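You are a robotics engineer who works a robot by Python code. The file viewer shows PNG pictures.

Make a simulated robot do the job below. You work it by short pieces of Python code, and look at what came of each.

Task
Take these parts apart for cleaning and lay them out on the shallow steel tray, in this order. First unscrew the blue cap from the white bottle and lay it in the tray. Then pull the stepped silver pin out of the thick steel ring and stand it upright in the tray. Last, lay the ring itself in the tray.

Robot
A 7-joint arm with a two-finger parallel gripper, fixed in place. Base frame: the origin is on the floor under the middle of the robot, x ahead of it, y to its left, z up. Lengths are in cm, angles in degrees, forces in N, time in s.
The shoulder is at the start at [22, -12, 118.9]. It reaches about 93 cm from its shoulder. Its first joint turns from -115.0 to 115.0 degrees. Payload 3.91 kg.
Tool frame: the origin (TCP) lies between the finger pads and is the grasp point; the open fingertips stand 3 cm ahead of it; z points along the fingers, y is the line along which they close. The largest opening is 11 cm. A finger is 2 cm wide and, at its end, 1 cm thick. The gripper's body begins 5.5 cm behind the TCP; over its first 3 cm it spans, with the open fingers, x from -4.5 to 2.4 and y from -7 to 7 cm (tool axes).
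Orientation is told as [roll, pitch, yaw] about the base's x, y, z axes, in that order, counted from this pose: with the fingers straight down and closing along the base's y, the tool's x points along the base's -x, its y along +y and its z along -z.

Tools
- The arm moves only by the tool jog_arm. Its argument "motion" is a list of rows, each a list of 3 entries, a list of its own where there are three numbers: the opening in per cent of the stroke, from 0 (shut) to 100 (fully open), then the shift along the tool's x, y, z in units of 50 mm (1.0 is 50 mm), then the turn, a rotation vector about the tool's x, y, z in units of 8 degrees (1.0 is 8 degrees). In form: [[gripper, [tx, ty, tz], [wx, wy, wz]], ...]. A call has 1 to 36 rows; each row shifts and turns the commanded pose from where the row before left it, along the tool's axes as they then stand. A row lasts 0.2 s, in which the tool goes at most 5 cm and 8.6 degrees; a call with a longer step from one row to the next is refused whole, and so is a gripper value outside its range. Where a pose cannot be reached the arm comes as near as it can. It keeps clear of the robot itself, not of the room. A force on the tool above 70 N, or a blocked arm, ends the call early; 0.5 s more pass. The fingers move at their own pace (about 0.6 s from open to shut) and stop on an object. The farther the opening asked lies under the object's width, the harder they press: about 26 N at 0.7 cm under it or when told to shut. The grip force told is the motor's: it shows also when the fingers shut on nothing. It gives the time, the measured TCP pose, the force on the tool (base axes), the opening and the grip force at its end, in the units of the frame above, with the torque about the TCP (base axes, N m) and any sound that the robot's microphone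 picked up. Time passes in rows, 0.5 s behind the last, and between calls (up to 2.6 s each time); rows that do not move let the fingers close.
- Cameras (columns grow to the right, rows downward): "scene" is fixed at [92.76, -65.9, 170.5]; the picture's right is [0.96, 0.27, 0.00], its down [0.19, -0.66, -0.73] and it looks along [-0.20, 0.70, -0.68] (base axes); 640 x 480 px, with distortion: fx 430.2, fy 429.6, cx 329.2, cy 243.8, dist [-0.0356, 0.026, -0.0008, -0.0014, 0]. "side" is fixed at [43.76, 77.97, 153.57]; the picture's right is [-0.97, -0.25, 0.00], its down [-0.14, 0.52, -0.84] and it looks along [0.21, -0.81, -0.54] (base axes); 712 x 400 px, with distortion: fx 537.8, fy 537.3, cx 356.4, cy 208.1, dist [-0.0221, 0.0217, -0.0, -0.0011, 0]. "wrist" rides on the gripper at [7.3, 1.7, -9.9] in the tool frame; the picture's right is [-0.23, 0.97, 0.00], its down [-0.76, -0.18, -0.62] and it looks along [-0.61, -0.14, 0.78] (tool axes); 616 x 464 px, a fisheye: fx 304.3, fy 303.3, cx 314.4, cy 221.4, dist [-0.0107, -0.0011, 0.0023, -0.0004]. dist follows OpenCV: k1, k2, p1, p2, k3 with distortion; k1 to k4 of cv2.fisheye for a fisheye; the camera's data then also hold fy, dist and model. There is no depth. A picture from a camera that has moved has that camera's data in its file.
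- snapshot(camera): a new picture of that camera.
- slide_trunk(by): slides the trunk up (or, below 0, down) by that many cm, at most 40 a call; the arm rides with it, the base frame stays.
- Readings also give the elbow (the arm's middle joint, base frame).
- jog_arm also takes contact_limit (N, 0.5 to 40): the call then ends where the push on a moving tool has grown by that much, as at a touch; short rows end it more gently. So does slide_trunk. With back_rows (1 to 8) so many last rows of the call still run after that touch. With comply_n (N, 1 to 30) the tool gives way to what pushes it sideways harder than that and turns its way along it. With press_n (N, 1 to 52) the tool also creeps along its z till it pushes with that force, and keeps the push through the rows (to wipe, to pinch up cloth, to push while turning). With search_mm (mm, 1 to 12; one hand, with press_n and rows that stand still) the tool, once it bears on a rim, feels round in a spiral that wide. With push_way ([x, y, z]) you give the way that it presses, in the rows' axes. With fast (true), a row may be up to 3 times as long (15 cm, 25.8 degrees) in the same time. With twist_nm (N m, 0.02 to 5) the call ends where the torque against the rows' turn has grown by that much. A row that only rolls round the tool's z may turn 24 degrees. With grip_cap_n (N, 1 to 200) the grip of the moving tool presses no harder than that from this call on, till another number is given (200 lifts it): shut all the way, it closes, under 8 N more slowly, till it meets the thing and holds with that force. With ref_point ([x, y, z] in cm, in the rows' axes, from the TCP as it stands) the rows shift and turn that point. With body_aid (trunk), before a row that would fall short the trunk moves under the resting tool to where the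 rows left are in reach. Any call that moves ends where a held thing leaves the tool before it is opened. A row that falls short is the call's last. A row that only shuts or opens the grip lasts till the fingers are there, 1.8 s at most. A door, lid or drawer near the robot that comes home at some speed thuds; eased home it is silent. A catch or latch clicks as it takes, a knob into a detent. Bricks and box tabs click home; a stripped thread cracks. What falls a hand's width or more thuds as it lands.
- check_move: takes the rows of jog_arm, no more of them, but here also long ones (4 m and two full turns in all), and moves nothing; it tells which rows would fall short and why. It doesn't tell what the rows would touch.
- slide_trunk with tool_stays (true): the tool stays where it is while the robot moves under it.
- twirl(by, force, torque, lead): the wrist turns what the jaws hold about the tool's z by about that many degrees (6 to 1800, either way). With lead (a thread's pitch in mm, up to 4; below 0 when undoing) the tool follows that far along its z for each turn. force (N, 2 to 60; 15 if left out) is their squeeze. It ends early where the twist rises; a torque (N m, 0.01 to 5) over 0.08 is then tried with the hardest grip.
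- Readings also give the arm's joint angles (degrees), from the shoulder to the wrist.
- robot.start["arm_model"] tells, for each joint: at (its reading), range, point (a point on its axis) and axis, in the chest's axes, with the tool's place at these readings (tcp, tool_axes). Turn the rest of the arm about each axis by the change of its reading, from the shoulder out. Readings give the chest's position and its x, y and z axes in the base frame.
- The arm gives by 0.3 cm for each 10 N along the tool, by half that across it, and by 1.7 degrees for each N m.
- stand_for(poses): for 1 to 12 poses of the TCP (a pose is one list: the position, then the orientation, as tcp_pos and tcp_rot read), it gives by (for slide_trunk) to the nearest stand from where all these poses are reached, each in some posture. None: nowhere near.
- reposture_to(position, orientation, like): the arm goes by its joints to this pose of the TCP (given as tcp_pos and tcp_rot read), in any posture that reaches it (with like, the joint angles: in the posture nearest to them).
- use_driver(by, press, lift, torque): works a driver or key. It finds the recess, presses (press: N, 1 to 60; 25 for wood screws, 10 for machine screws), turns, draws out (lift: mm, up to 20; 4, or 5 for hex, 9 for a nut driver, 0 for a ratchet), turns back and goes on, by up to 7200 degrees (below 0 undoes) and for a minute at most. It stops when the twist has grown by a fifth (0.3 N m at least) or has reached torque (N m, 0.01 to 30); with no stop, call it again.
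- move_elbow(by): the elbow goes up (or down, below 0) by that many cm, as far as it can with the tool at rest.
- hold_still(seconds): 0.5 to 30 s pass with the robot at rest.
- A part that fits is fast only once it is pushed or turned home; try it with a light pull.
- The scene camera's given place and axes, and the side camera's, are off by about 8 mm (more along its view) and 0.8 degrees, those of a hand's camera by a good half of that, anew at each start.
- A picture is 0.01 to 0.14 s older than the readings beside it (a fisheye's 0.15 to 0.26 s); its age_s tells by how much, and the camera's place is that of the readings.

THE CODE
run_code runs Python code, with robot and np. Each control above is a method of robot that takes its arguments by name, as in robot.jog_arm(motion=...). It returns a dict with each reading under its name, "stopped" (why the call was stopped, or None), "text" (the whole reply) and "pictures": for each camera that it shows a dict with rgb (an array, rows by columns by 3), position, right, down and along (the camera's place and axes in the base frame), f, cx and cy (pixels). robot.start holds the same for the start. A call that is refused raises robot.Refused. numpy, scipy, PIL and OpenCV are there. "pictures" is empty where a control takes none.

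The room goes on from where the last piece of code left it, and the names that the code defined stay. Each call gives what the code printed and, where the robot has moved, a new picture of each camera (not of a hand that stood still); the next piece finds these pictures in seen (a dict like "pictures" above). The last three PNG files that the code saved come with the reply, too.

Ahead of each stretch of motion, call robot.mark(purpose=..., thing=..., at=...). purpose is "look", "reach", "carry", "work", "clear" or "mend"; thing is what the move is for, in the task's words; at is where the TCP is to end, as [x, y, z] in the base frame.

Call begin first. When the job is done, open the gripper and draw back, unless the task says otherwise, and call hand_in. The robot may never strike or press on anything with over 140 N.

Request:
begin()

```text
The code runs in /workdir/runs/start0.
time: 0.0
tcp_pos: [42.88, 35.48, 130.22]
tcp_rot: [0.0, 0.0, 0.1]
wrist_force: [0.0, 0.4, 0.0]
moment: [0.02, -0.01, 0.01]
grip_width: 11.01
grip_force: 0.0
joint angles: [-67.7, 22.0, -1.9, 78.1, 0.7, 80.0, 65.9]
elbow: [28.7, 4.27, 152.62]
trunk travel left (down, up): [-76.4, 22.6]
chest position: [22.05, -0.02, 118.93]
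chest axes: [[1.0, -0.0004, -0.0006], [0.0004, 1.0, -0.0001], [0.0006, 0.0001, 1.0]]
at 0 s; pictures: scene, wrist, side
```

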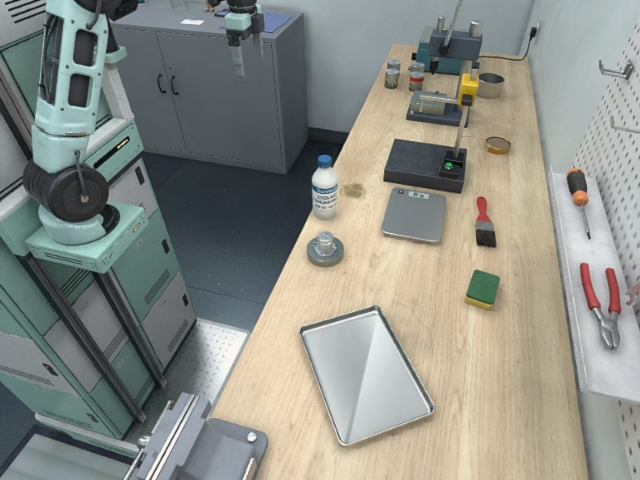

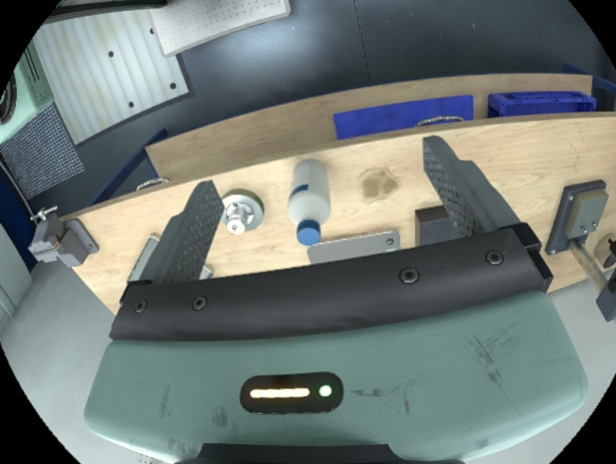

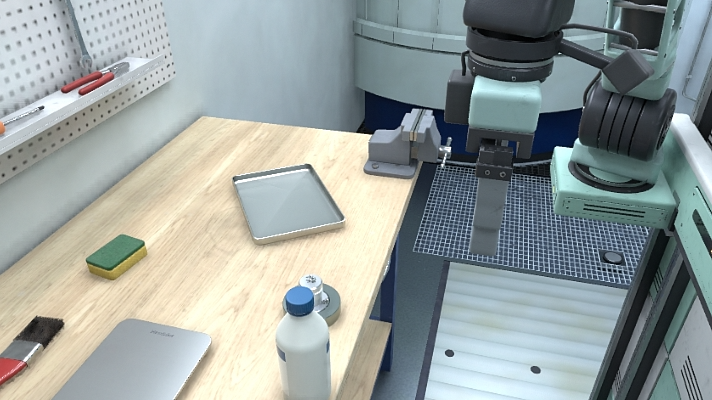

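```python
import cv2, json
from PIL import Image
S=robot.start
print(S.keys())
for k,v in S.items():
    if k!='pictures': print(k, v)
for n,p in S['pictures'].items():
    print(n,{k:v for k,v in p.items() if k!='rgb'})
def crop(p,box,sc,name):
    im=Image.fromarray(np.asarray(p['rgb']).astype(np.uint8)).crop(box)
    im=im.resize((im.width*sc,im.height*sc),Image.BICUBIC); im.save(name)
crop(S['pictures']['scene'],(280,140,380,280),7,'a.png')
crop(S['pictures']['side'],(255,260,365,400),7,'b.png')
crop(S['pictures']['wrist'],(200,140,360,270),6,'c.png')
```

```text
dict_keys(['stopped', 'text', 'time', 'tcp_pos', 'tcp_rot', 'wrist_force', 'moment', 'grip_width', 'grip_force', 'joint angles', 'elbow', 'trunk travel left (down, up)', 'chest position', 'chest axes', 'pictures', 'arm_model'])
stopped None
text time: 0.0
tcp_pos: [42.88, 35.48, 130.22]
tcp_rot: [0.0, 0.0, 0.1]
wrist_force: [0.0, 0.4, 0.0]
moment: [0.02, -0.01, 0.01]
grip_width: 11.01
grip_force: 0.0
joint angles: [-67.7, 22.0, -1.9, 78.1, 0.7, 80.0, 65.9]
elbow: [28.7, 4.27, 152.62]
trunk travel left (down, up): [-76.4, 22.6]
chest position: [22.05, -0.02, 118.93]
chest axes: [[1.0, -0.0004, -0.0006], [0.0004, 1.0, -0.0001], [0.0006, 0.0001, 1.0]]
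time 0.0
tcp_pos [42.88, 35.48, 130.22]
tcp_rot [0.0, 0.0, 0.1]
wrist_force [0.0, 0.4, 0.0]
moment [0.02, -0.01, 0.01]
grip_width 11.01
grip_force 0.0
joint angles [-67.7, 22.0, -1.9, 78.1, 0.7, 80.0, 65.9]
elbow [28.7, 4.27, 152.62]
trunk travel left (down, up) [-76.4, 22.6]
chest position [22.05, -0.02, 118.93]
chest axes [[1.0, -0.0004, -0.0006], [0.0004, 1.0, -0.0001], [0.0006, 0.0001, 1.0]]
arm_model {'at': [-67.73, 21.98, -1.88, 78.07, 0.73, 79.97, 65.87], 'range': [[-112.0, 112.0], [-18.0, 155.0], [-147.0, 147.0], [2.0, 147.0], [-164.0, 164.0], [-115.0, 115.0], [-172.0, 172.0]], 'point': [[-0.07, -12.01, -9.97], [-0.08, -12.01, 0.03], [1.54, -8.05, 10.65], [6.76, 4.41, 34.01], [11.35, 14.77, 35.87], [20.62, 35.44, 31.87], [20.63, 35.45, 24.87]], 'axis': [[0.0006, 0.0001, -1.0], [-0.9254, 0.379, -0.0006], [0.1412, 0.3462, 0.9275], [-0.9133, 0.407, -0.0129], [0.4029, 0.8986, -0.1738], [-0.9125, 0.409, -0.0004], [0.0005, 0.0001, -1.0]], 'slides': [False, False, False, False, False, False, False], 'tcp': [20.63, 35.45, 11.37], 'tool_axes': [[-1.0, 0.0003, -0.0005], [0.0003, 1.0, 0.0001], [0.0005, 0.0001, -1.0]]}
scene {'position': array([ 92.76, -65.9 , 170.5 ]), 'right': array([0.9624, 0.2717, 0.    ]), 'down': array([ 0.1855, -0.657 , -0.7307]), 'along': array([-0.1986,  0.7032, -0.6827]), 'f': 430.2, 'cx': 329.2, 'cy': 243.8, 'fy': 429.6, 'dist': array([-0.0356,  0.026 , -0.0008, -0.0014,  0.    ]), 'model': 'radial', 'age_s': 0.105}
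wrist {'position': array([ 35.46,  37.17, 139.99]), 'right': array([ 2.280e-01,  9.737e-01, -3.000e-04]), 'down': array([ 0.7625, -0.1784,  0.622 ]), 'along': array([ 0.6056, -0.142 , -0.783 ]), 'f': 304.3, 'cx': 314.4, 'cy': 221.4, 'fy': 303.3, 'dist': array([-0.0107, -0.0011,  0.0023, -0.0004]), 'model': 'fisheye', 'age_s': 0.167}
side {'position': array([ 43.76,  77.97, 153.57]), 'right': array([-0.9677, -0.2523,  0.    ]), 'down': array([-0.1368,  0.5249, -0.8401]), 'along': array([ 0.2119, -0.8129, -0.5425]), 'f': 537.8, 'cx': 356.4, 'cy': 208.1, 'fy': 537.3, 'dist': array([-0.0221,  0.0217, -0.    , -0.0011,  0.    ]), 'model': 'radial', 'age_s': 0.096}
at 0 s; pictures: a.png, b.png, c.png
```

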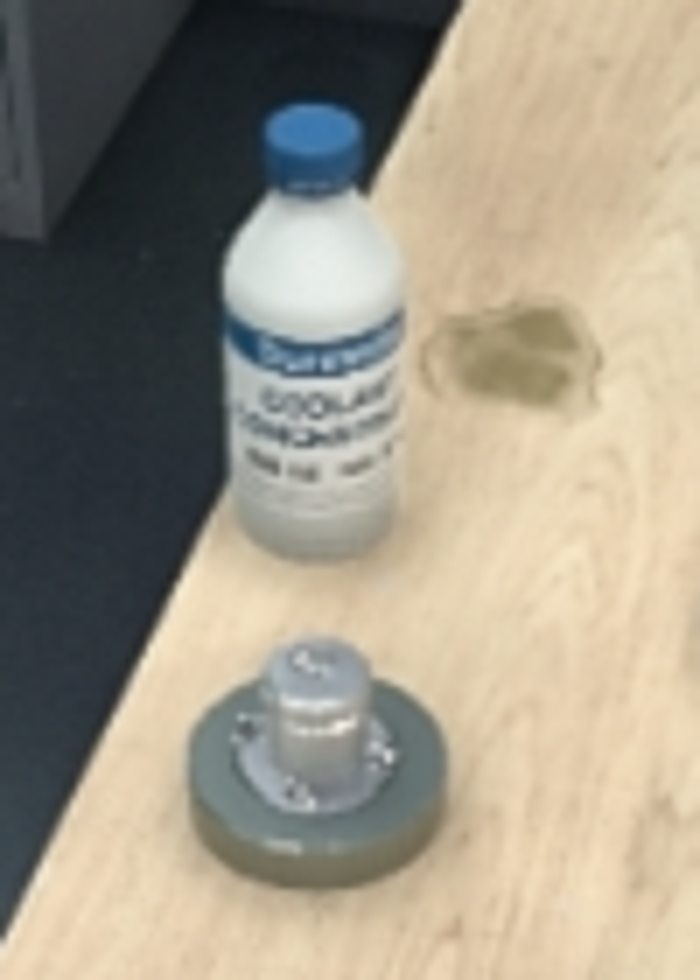

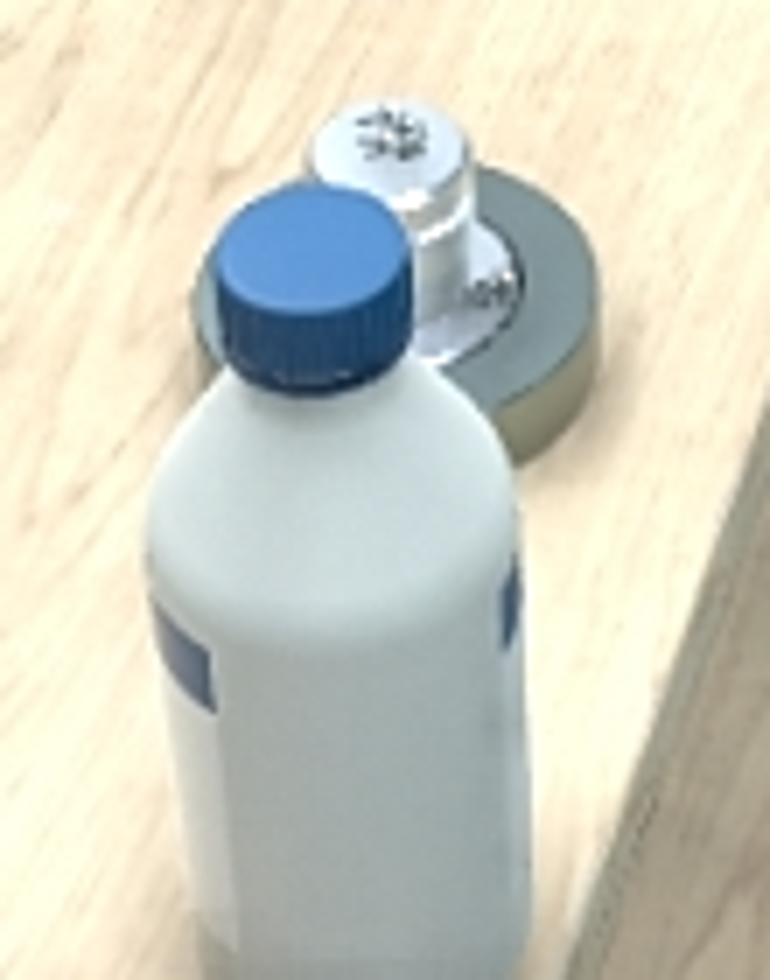

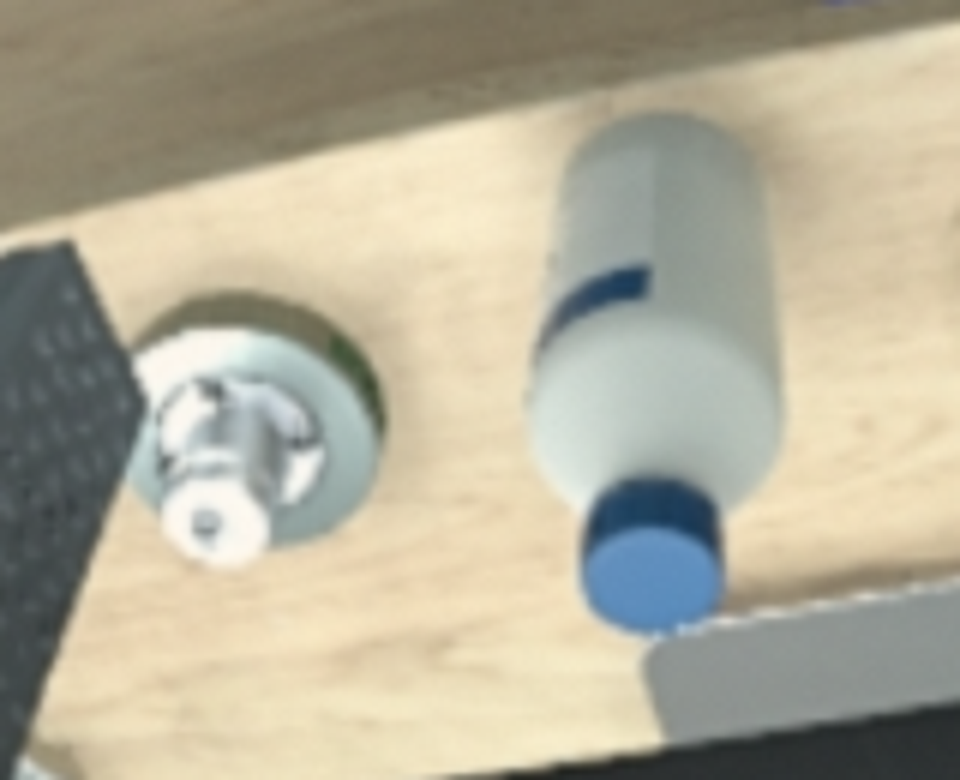

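```python
from scipy.spatial.transform import Rotation as Rot
from scipy.optimize import least_squares
def KD(p): return np.array([[p['f'],0,p['cx']],[0,p['fy'],p['cy']],[0,0,1.]]), np.array(p['dist'],float)
def Rc(p):
    R=np.array([p['right'],p['down'],p['along']],float).T
    u,s,vt=np.linalg.svd(R); return u@vt
def ray(p,uv):
    K,D=KD(p); a=np.array([[uv]],float)
    n=(cv2.fisheye.undistortPoints(a,K,D) if p['model']=='fisheye' else cv2.undistortPoints(a,K,D))[0,0]
    d=Rc(p)@np.array([n[0],n[1],1]); return np.array(p['position'],float), d/np.linalg.norm(d)
def proj(p,X):
    K,D=KD(p); X=np.atleast_2d(np.array(X,float)); Xc=(X-np.array(p['position']))@Rc(p)
    if p['model']=='fisheye': uv=cv2.fisheye.projectPoints(Xc[None],np.zeros(3),np.zeros(3),K,D)[0].reshape(-1,2)
    else: uv=cv2.projectPoints(Xc,np.zeros(3),np.zeros(3),K,D)[0].reshape(-1,2)
    return uv
def tri(obs):
    A=np.zeros((3,3));b=np.zeros(3);rs=[]
    for p,uv in obs:
        o,d=ray(p,uv);M=np.eye(3)-np.outer(d,d);A+=M;b+=M@o;rs.append((o,M))
    X=np.linalg.solve(A,b); return X,[round(float(np.linalg.norm(M@(X-o))),2) for o,M in rs]
def onz(p,uv,z):
    o,d=ray(p,uv); return o+d*(z-o[2])/d[2]
P0=S['pictures']; sc,sd,wr=P0['scene'],P0['side'],P0['wrist']
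def cc(box,s,u,v): return (box[0]+(u+.5)/s-.5, box[1]+(v+.5)/s-.5)
A=lambda u,v:(sc,cc((280,140),7,u,v)); B=lambda u,v:(sd,cc((255,260),7,u,v)); C=lambda u,v:(wr,cc((200,140),6,u,v))
np.set_printoptions(precision=2,suppress=True)
for nm,o in dict(cap=[A(314,129),B(314,250),C(653,579)],pin=[A(316,664),B(390,147),C(216,521)],ring=[A(318,757),B(397,292),C(252,438)]).items():
    print(nm,tri(o),tri(o[:2]),tri(o[1:]),tri([o[0],o[2]]))
crop(sc,(285,290,450,460),6,'a.png')
crop(sd,(220,150,360,260),7,'b.png')
crop(sc,(100,370,290,480),5,'c.png')
```

```text
cap (array([ 63.6 ,  30.35, 107.68]), [0.8, 0.17, 0.79]) (array([ 63.74,  30.92, 107.92]), [0.34, 0.34]) (array([ 63.87,  29.59, 106.61]), [0.1, 0.1]) (array([ 63.61,  30.24, 107.81]), [0.79, 0.79])
pin (array([68.32, 14.09, 95.38]), [0.66, 0.05, 0.62]) (array([68.54, 14.32, 95.55]), [0.34, 0.34]) (array([68.47, 13.34, 94.57]), [0.17, 0.17]) (array([68.35, 14.1 , 95.36]), [0.64, 0.64])
ring (array([68.43, 14.16, 90.68]), [0.55, 0.18, 0.46]) (array([68.62, 14.22, 90.86]), [0.33, 0.33]) (array([68.28, 13.89, 90.44]), [0.2, 0.2]) (array([68.48, 14.26, 90.55]), [0.49, 0.49])
at 0 s; pictures: a.png, b.png, c.png
```

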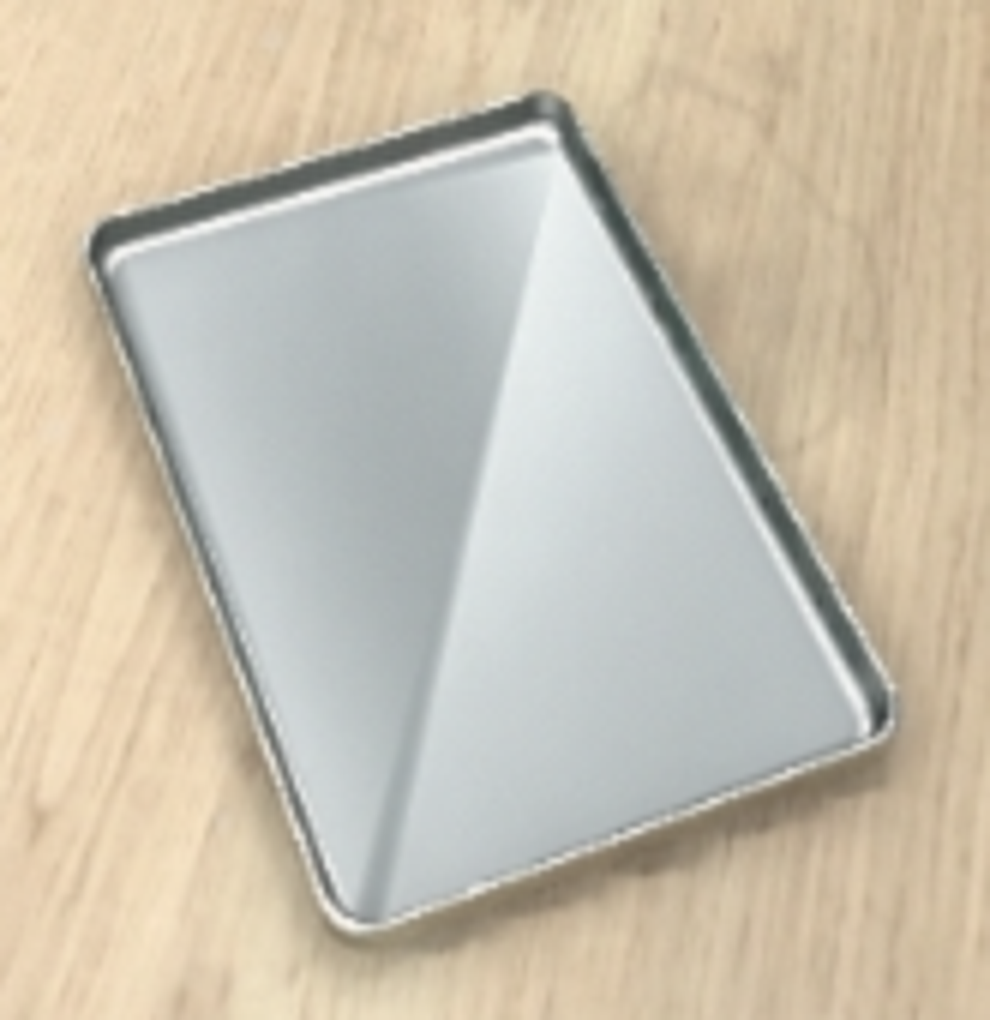

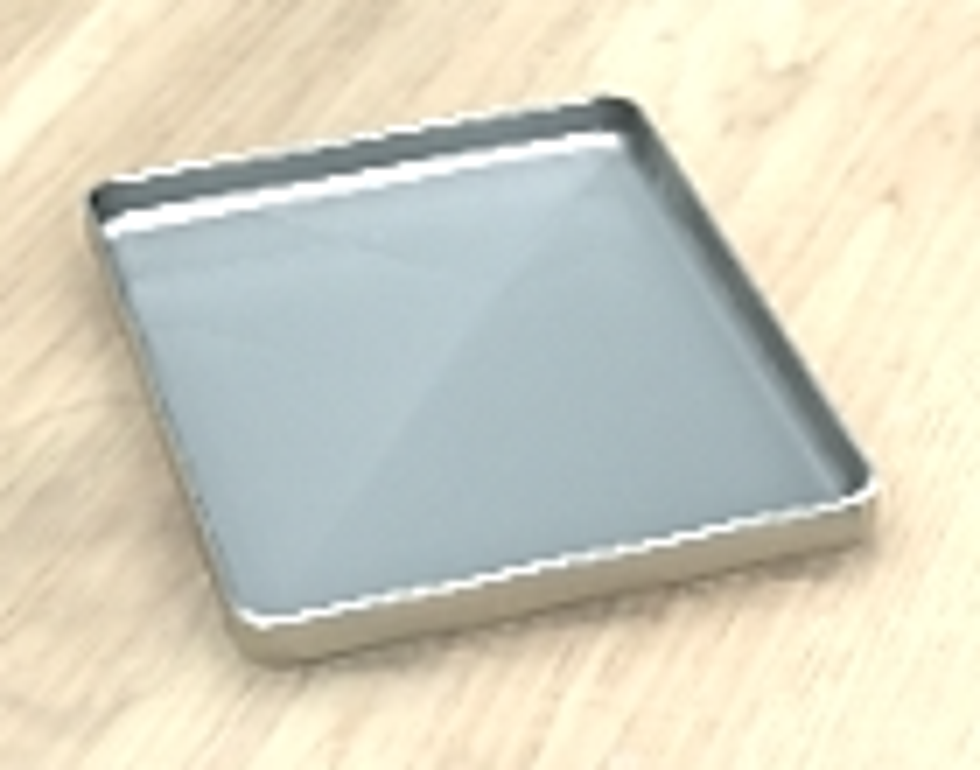

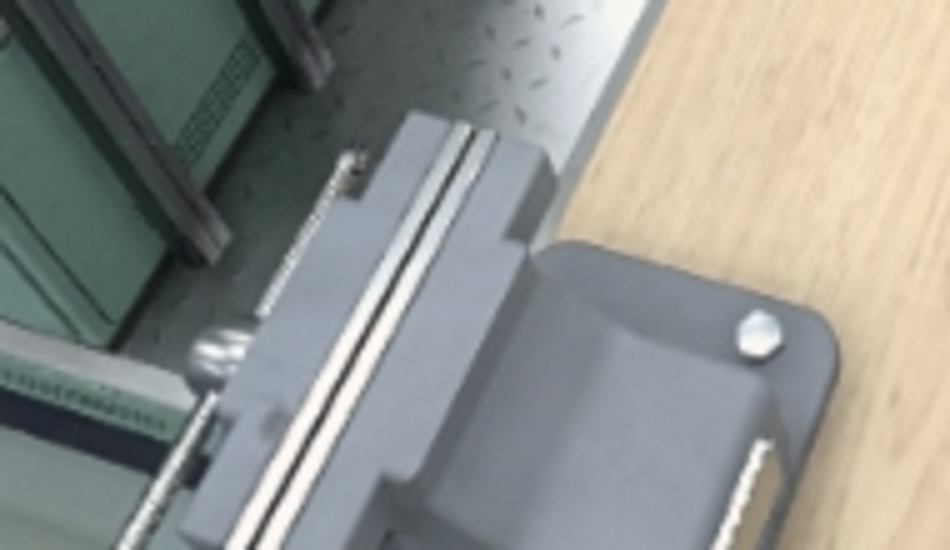

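```python
A2=lambda u,v:(sc,cc((285,290),6,u,v)); B2=lambda u,v:(sd,cc((220,150),7,u,v))
trayobs=[[A2(92,224),B2(873,492)],[A2(558,94),B2(245,622)],[A2(893,724),B2(90,188)],[A2(343,931),B2(628,97)]]
T=[]
for o in trayobs:
    r=tri(o);T.append(r[0]);print(r)
T=np.array(T);print(T.mean(0),[np.linalg.norm(T[i]-T[(i+1)%4]) for i in range(4)])
def wid(f,a,b,X):
    p,u=f(*a);_,v=f(*b);o,d1=ray(p,u);o,d2=ray(p,v);return np.linalg.norm(d1-d2)*np.linalg.norm(np.array(X)-o)
print('cap',wid(A,(265,130),(363,130),[63.6,30,107.3]),wid(B,(217,255),(413,255),[63.6,30,107.3]),wid(C,(582,575),(724,575),[63.6,30,107.3]))
print('bottle',wid(A,(223,280),(405,280),[63.6,30,101]),wid(B,(146,530),(520,530),[63.6,30,101]),wid(C,(529,410),(784,410),[63.6,30,101]))
print('pin',wid(A,(265,670),(370,670),[68.3,14,95]),wid(B,(310,150),(472,150),[68.3,14,95]),wid(C,(162,520),(271,520),[68.3,14,95]))
print('ring',wid(A,(188,757),(448,757),[68.3,14,90.5]),wid(B,(193,300),(600,290),[68.3,14,90.5]))
print('step',wid(A,(238,757),(398,757),[68.3,14,90.5]))
# average a number of snapshots for less grain
def avg(cam,n=8):
    ps=[robot.snapshot(camera=cam)['pictures'][cam] for _ in range(n)]
    p=dict(ps[-1]);p['rgb']=np.mean([q['rgb'] for q in ps],0);return p
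r=robot.snapshot(camera='scene');print(r.keys(), r['text'])
crop(sc,(0,0,640,480),2,'a.png');crop(sd,(0,0,712,400),2,'b.png');crop(wr,(0,0,616,464),2,'c.png')
```

```text
(array([ 70.17, -11.74,  90.24]), [0.39, 0.39])
(array([85.85, -0.94, 90.25]), [0.48, 0.48])
(array([101.43, -23.44,  89.98]), [0.43, 0.43])
(array([ 85.81, -34.52,  89.79]), [0.49, 0.49])
[ 85.82 -17.66  90.06] [np.float64(19.039681854849675), np.float64(27.372407817336505), np.float64(19.148664689707743), np.float64(27.638791656089268)]
cap 3.7844638514257385 3.535380393598674 3.3988070883411328
bottle 7.290059355691633 7.073765894904109 6.7827185459596855
pin 3.924601391697657 3.8165406072782826 3.608742275534276
ring 9.97727647797573 9.84257261944107
step 6.143158971585994
dict_keys(['stopped', 'text', 'taken', 'pictures']) taken
at 0 s; pictures: a.png, b.png, c.png
```

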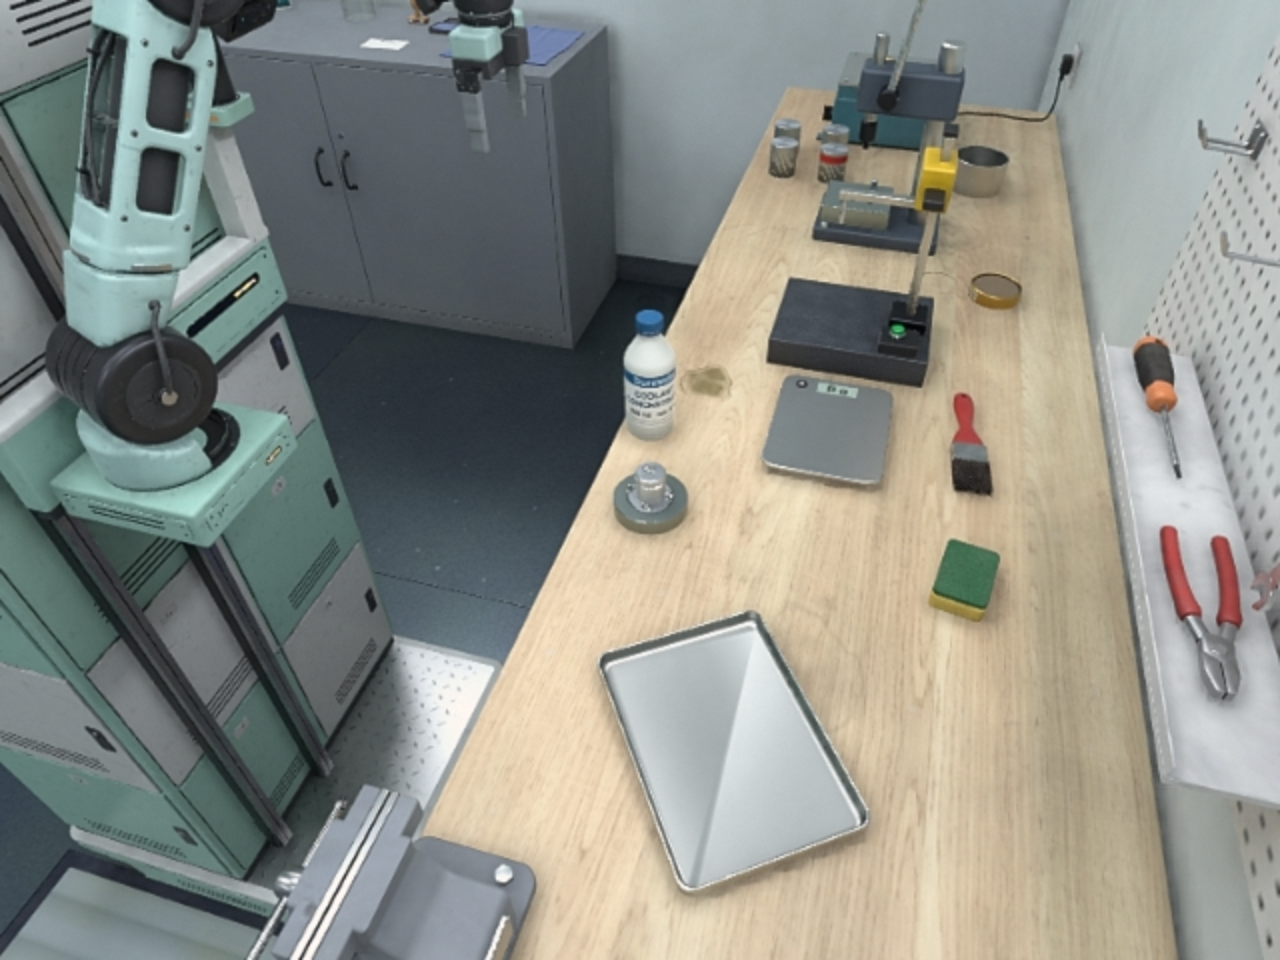

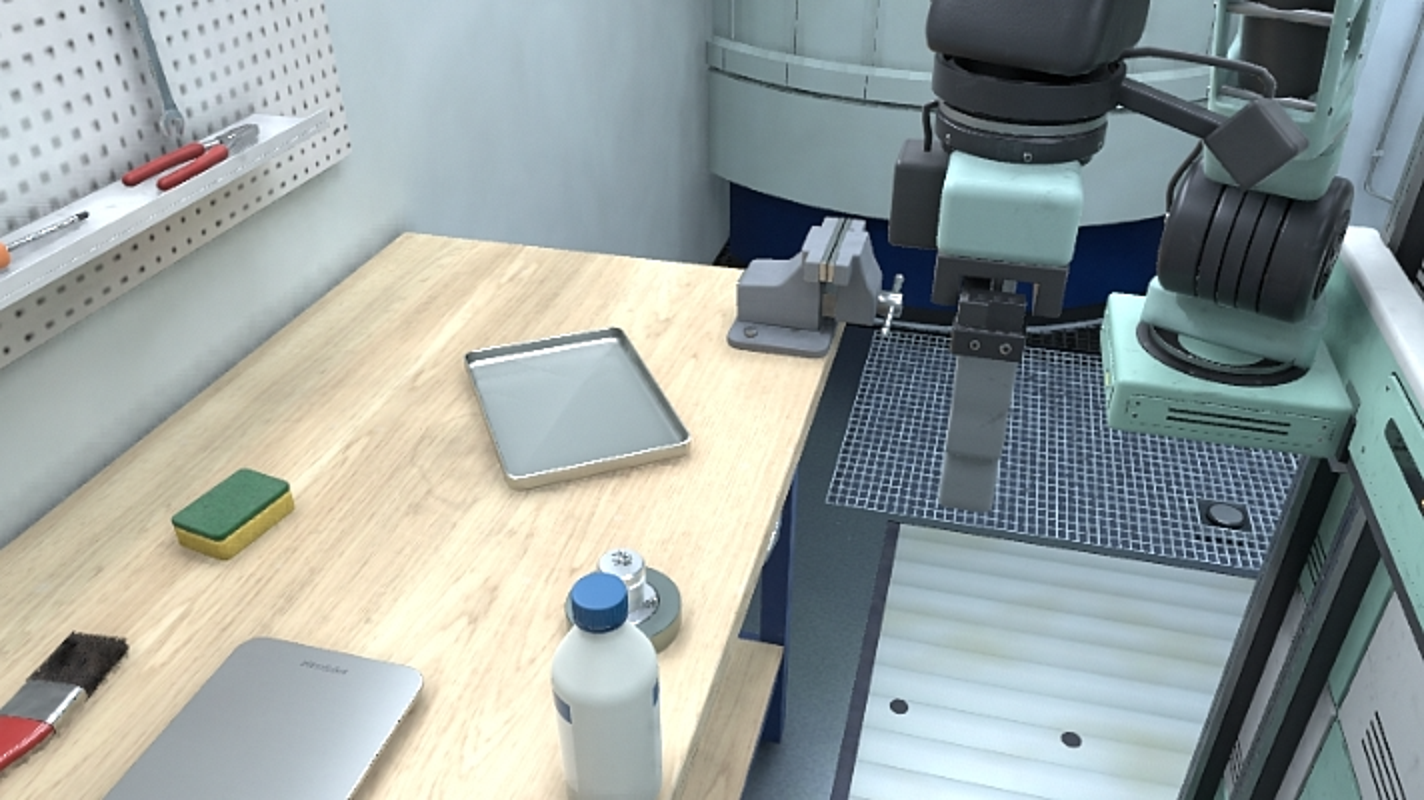

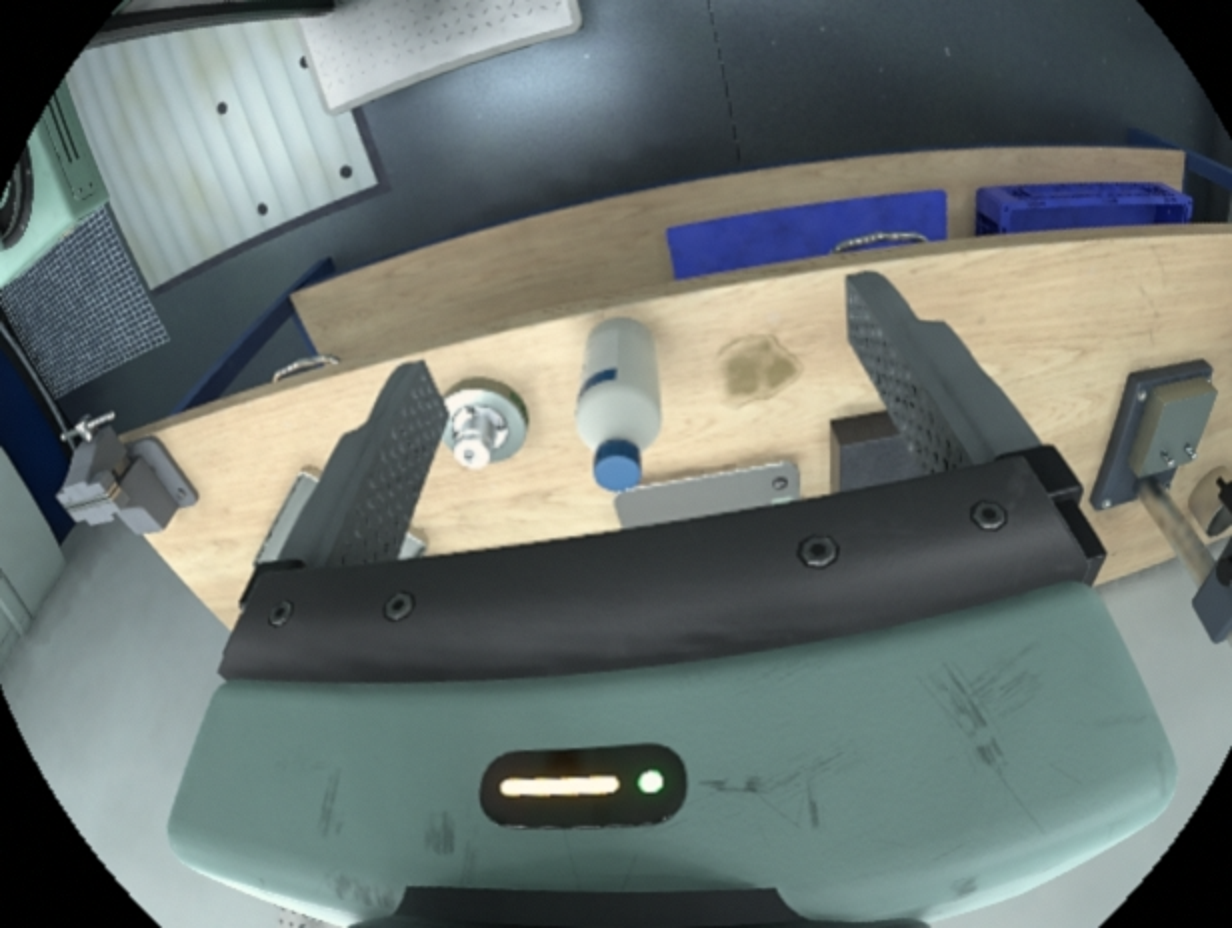

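```python
R0=np.diag([-1.,1,-1])
def Rtool(rot): return Rot.from_euler('xyz',rot,degrees=True).as_matrix()@R0
last=dict(S)
def show(r):
    global last
    if 'tcp_pos' in r: last=r
    print('\n'.join(l for l in r['text'].split('\n') if not l.startswith(('chest','elbow'))));print('stopped:',r['stopped']);return r
def rows_from(poses,grips,p0=None,r0=None):
    p=np.array(last['tcp_pos'] if p0 is None else p0,float);R=Rtool(last['tcp_rot'] if r0 is None else r0);rows=[]
    for (q,rot),g in zip(poses,grips):
        Rn=Rtool(rot);q=np.array(q,float)
        rows.append([float(g),(R.T@(q-p)/5).tolist(),(Rot.from_matrix(R.T@Rn).as_rotvec(degrees=True)/8).tolist()]);p,R=q,Rn
    return rows
def prof(n,a=0.3):
    t=(np.arange(n)+.5)/n;v=np.minimum(1,np.minimum(t,1-t)/a);return np.cumsum(v)/v.sum()
def path(to,rot,g0,g1=None,ctrl=(),vmax=4.0,wmax=8.0,nmin=3,yaw0=None):
    # Bezier path through optional control points, eased at both ends
    from math import comb
    g1=g0 if g1 is None else g1
    pts=np.array([last['tcp_pos'],*ctrl,to],float);k=len(pts)-1;t=np.linspace(0,1,400)
    cur=sum(comb(k,i)*((1-t)**(k-i)*t**i)[:,None]*pts[i] for i in range(k+1))
    L=np.r_[0,np.cumsum(np.linalg.norm(np.diff(cur,axis=0),axis=1))]
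    r0=np.array(last['tcp_rot'],float)
    if yaw0 is not None: r0[2]+=360*round((yaw0-r0[2])/360)
    rot=np.array(rot,float)
    n=max(nmin,int(np.ceil(max(L[-1]/vmax,np.linalg.norm(rot-r0)/wmax)/0.7)));a=0.3
    if n>36: n=36;a=max(0.03,1-max(L[-1]/vmax,np.linalg.norm(rot-r0)/wmax)/36)
    s=prof(n,a)
    poses=[(np.array([np.interp(x*L[-1],L,cur[:,j]) for j in range(3)]),r0+(rot-r0)*x) for x in s]
    return rows_from(poses,g0+(g1-g0)*s)
W0=avg('wrist');SC0=avg('scene');SD0=avg('side')
rows=path([63.8,29.9,114.0],[0,0,-110],100,60,ctrl=[[61,30.6,126]])
print(len(rows));print(robot.check_move(motion=rows+[[60,[0,0,1.1],[0,0,0]]]+[[60,[0,0,0],[0,0,-5]]]*8)['text'])
```

```text
20
every row is in reach
at 0 s; pictures: scene, wrist, side
```

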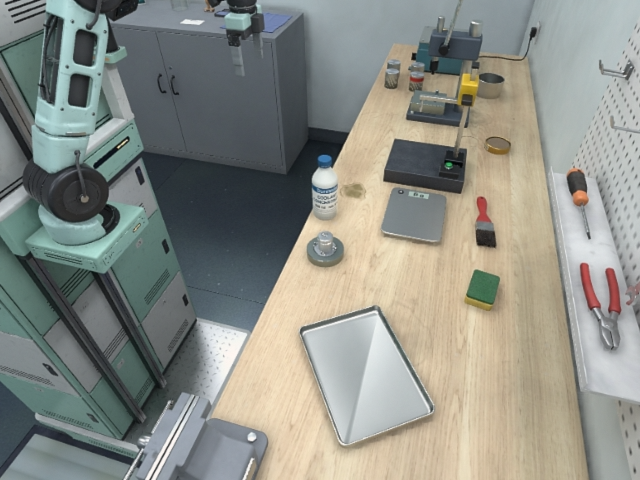

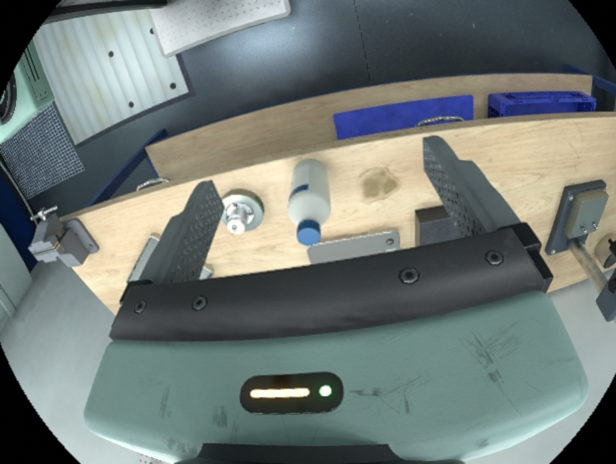

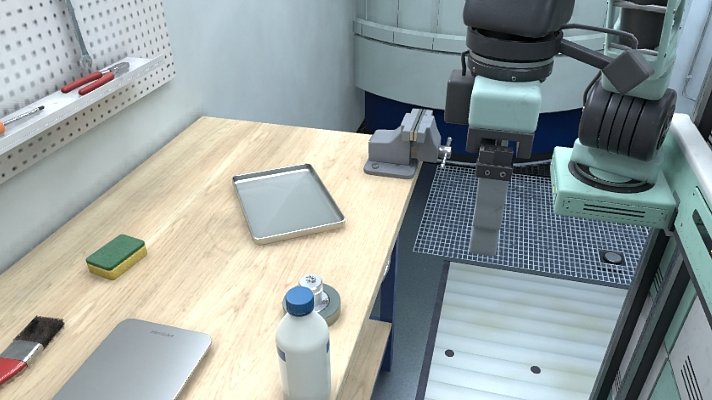

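```python
robot.mark(purpose='reach',thing='blue cap',at=[63.8,29.9,113.5])
r=show(robot.jog_arm(motion=path([63.8,29.9,113.5],[0,0,-105],100,60,ctrl=[[61,30.6,126]])))
st1=r
W1=avg('wrist');SC1=avg('scene');SD1=avg('side')
crop(W1,(0,0,616,464),2,'a.png');crop(SC1,(280,90,380,230),7,'b.png');crop(SD1,(235,200,365,350),7,'c.png')
```

```text
time: 4.8
tcp_pos: [63.78, 29.79, 113.55]
tcp_rot: [-0.2, 0.1, -104.9]
wrist_force: [0.1, 0.3, -0.2]
moment: [-0.02, 0.0, 0.02]
grip_width: 6.61
grip_force: 0.2
joint angles: [-59.2, 41.0, -23.4, 77.7, 17.0, 64.6, 138.6]
joints allow a turn about the tool's z of: [50.0, -350.0]
trunk travel left (down, up): [-76.4, 22.6]
stopped: None
at 5 s; pictures: scene, wrist, side, a.png, b.png, c.png
```

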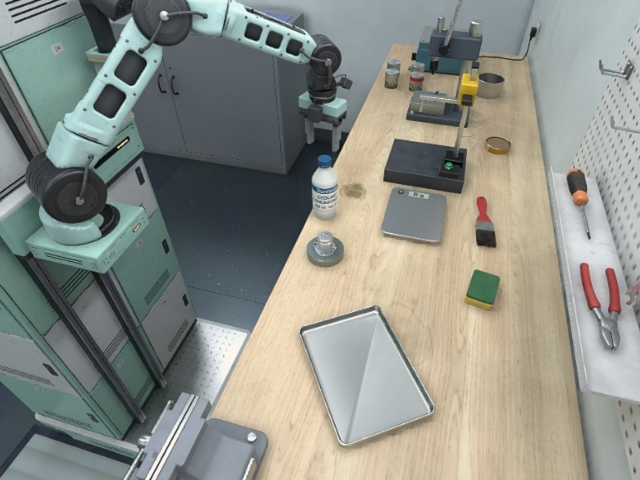

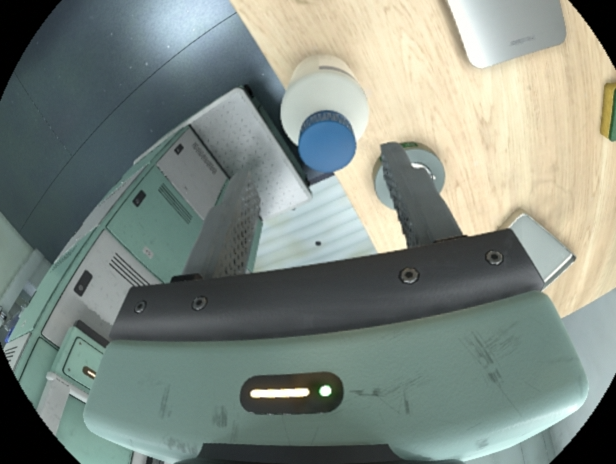

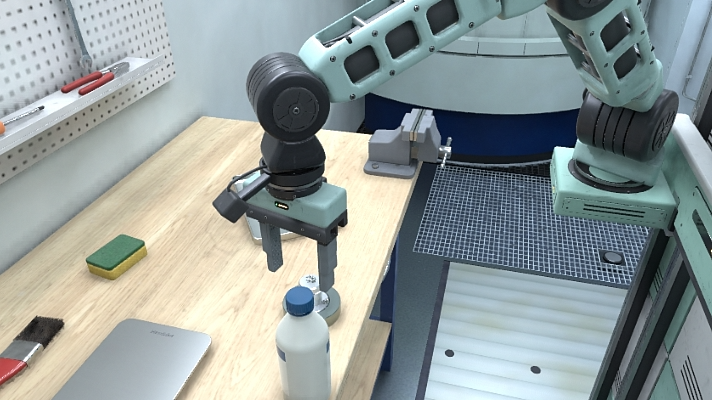

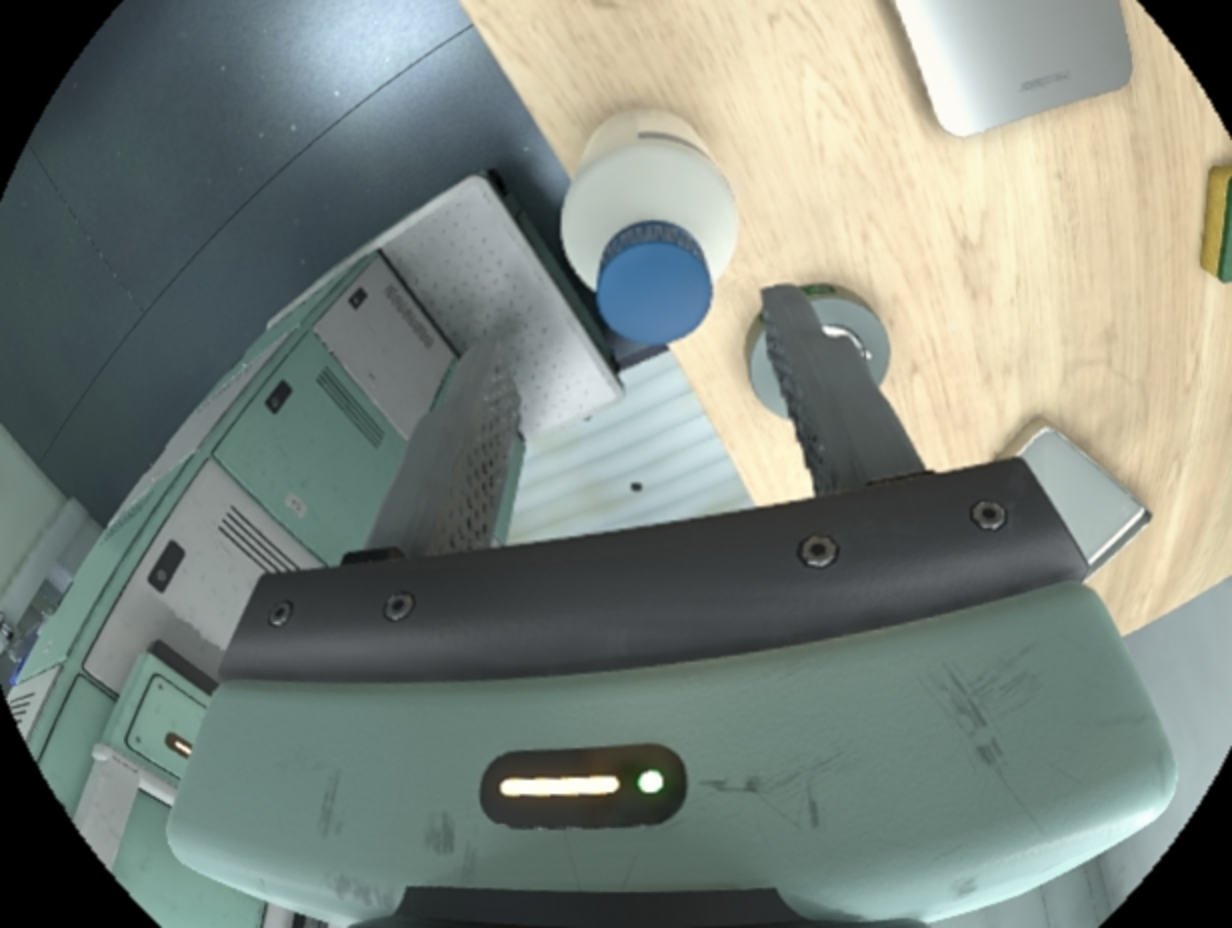

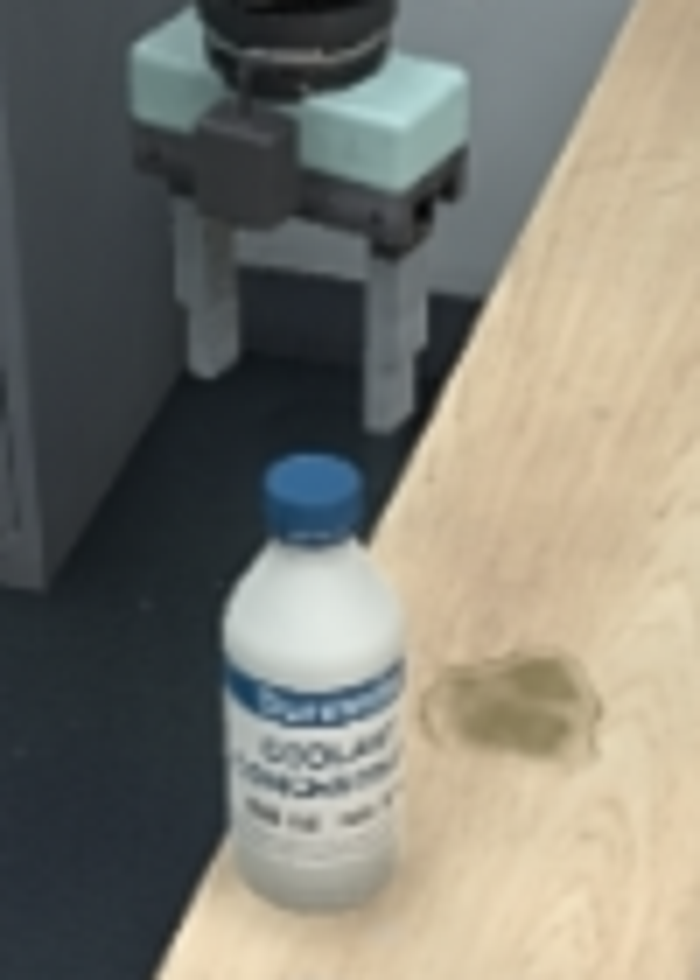

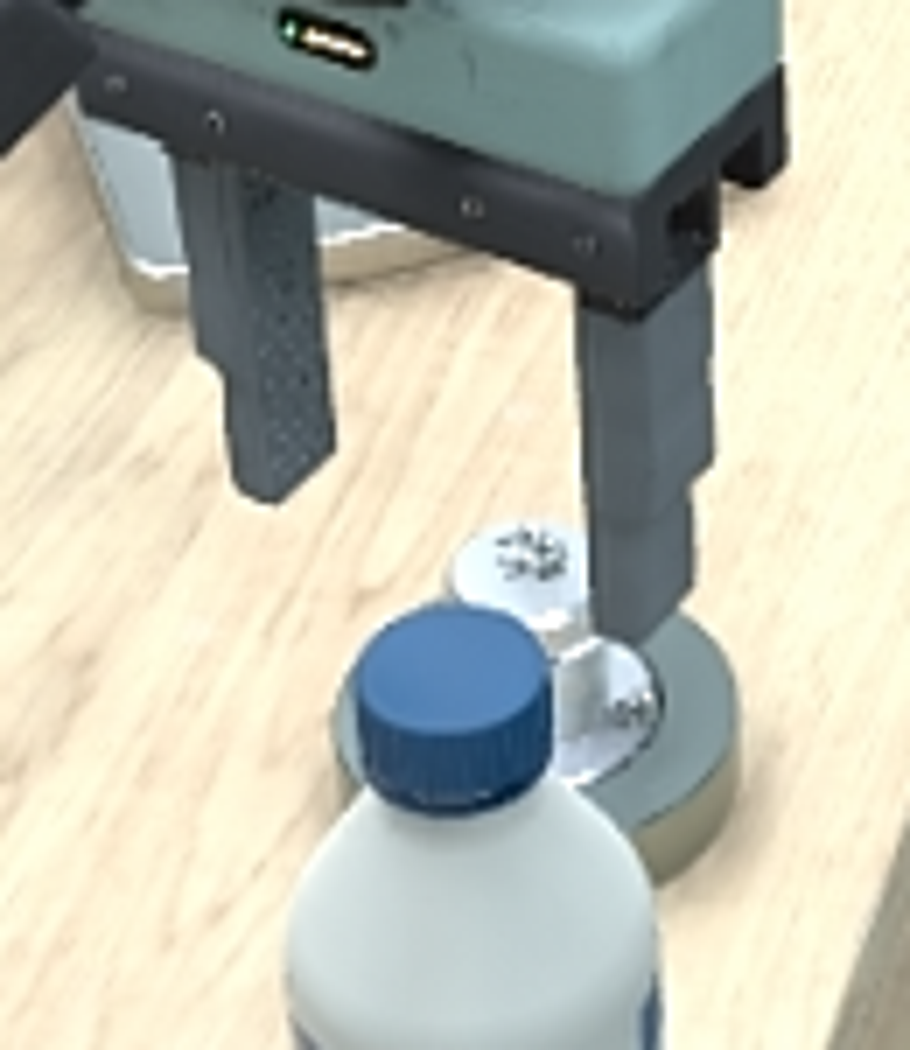

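```python
from PIL import ImageDraw
def tool2base(st,X): return np.array(st['tcp_pos'])+np.atleast_2d(X)@Rtool(st['tcp_rot']).T
def tips(w): return np.array([[x,s*(w/2+t),3] for x in(-1,1) for s in(-1,1) for t in(0,1)])
def cropm(p,box,s,name,pts=None,gam=1.0):
    a=255*(np.asarray(p['rgb'])/255.)**gam
    im=Image.fromarray(a.astype(np.uint8)).crop(box);im=im.resize((im.width*s,im.height*s),Image.BICUBIC)
    if pts is not None:
        d=ImageDraw.Draw(im)
        for u,v in proj(p,pts):
            x=(u+.5-box[0])*s-.5;y=(v+.5-box[1])*s-.5;d.ellipse([x-1.5,y-1.5,x+1.5,y+1.5],fill=(255,0,0))
    im.save(name)
cropm(W0,(180,120,460,260),5,'a.png',tool2base(S,tips(11.01)),0.8)
cropm(W1,(220,90,440,230),6,'b.png',tool2base(st1,tips(6.61)),0.8)
cropm(SD0,(440,140,560,280),6,'c.png',tool2base(S,tips(11.01)),0.8)
print(tri([(W0,C(653,579)[1]),(W1,cc((0,0),2,655,292))]))
```

```text
(array([ 64.17,  29.41, 106.18]), [0.13, 0.13])
at 5 s; pictures: a.png, b.png, c.png
```

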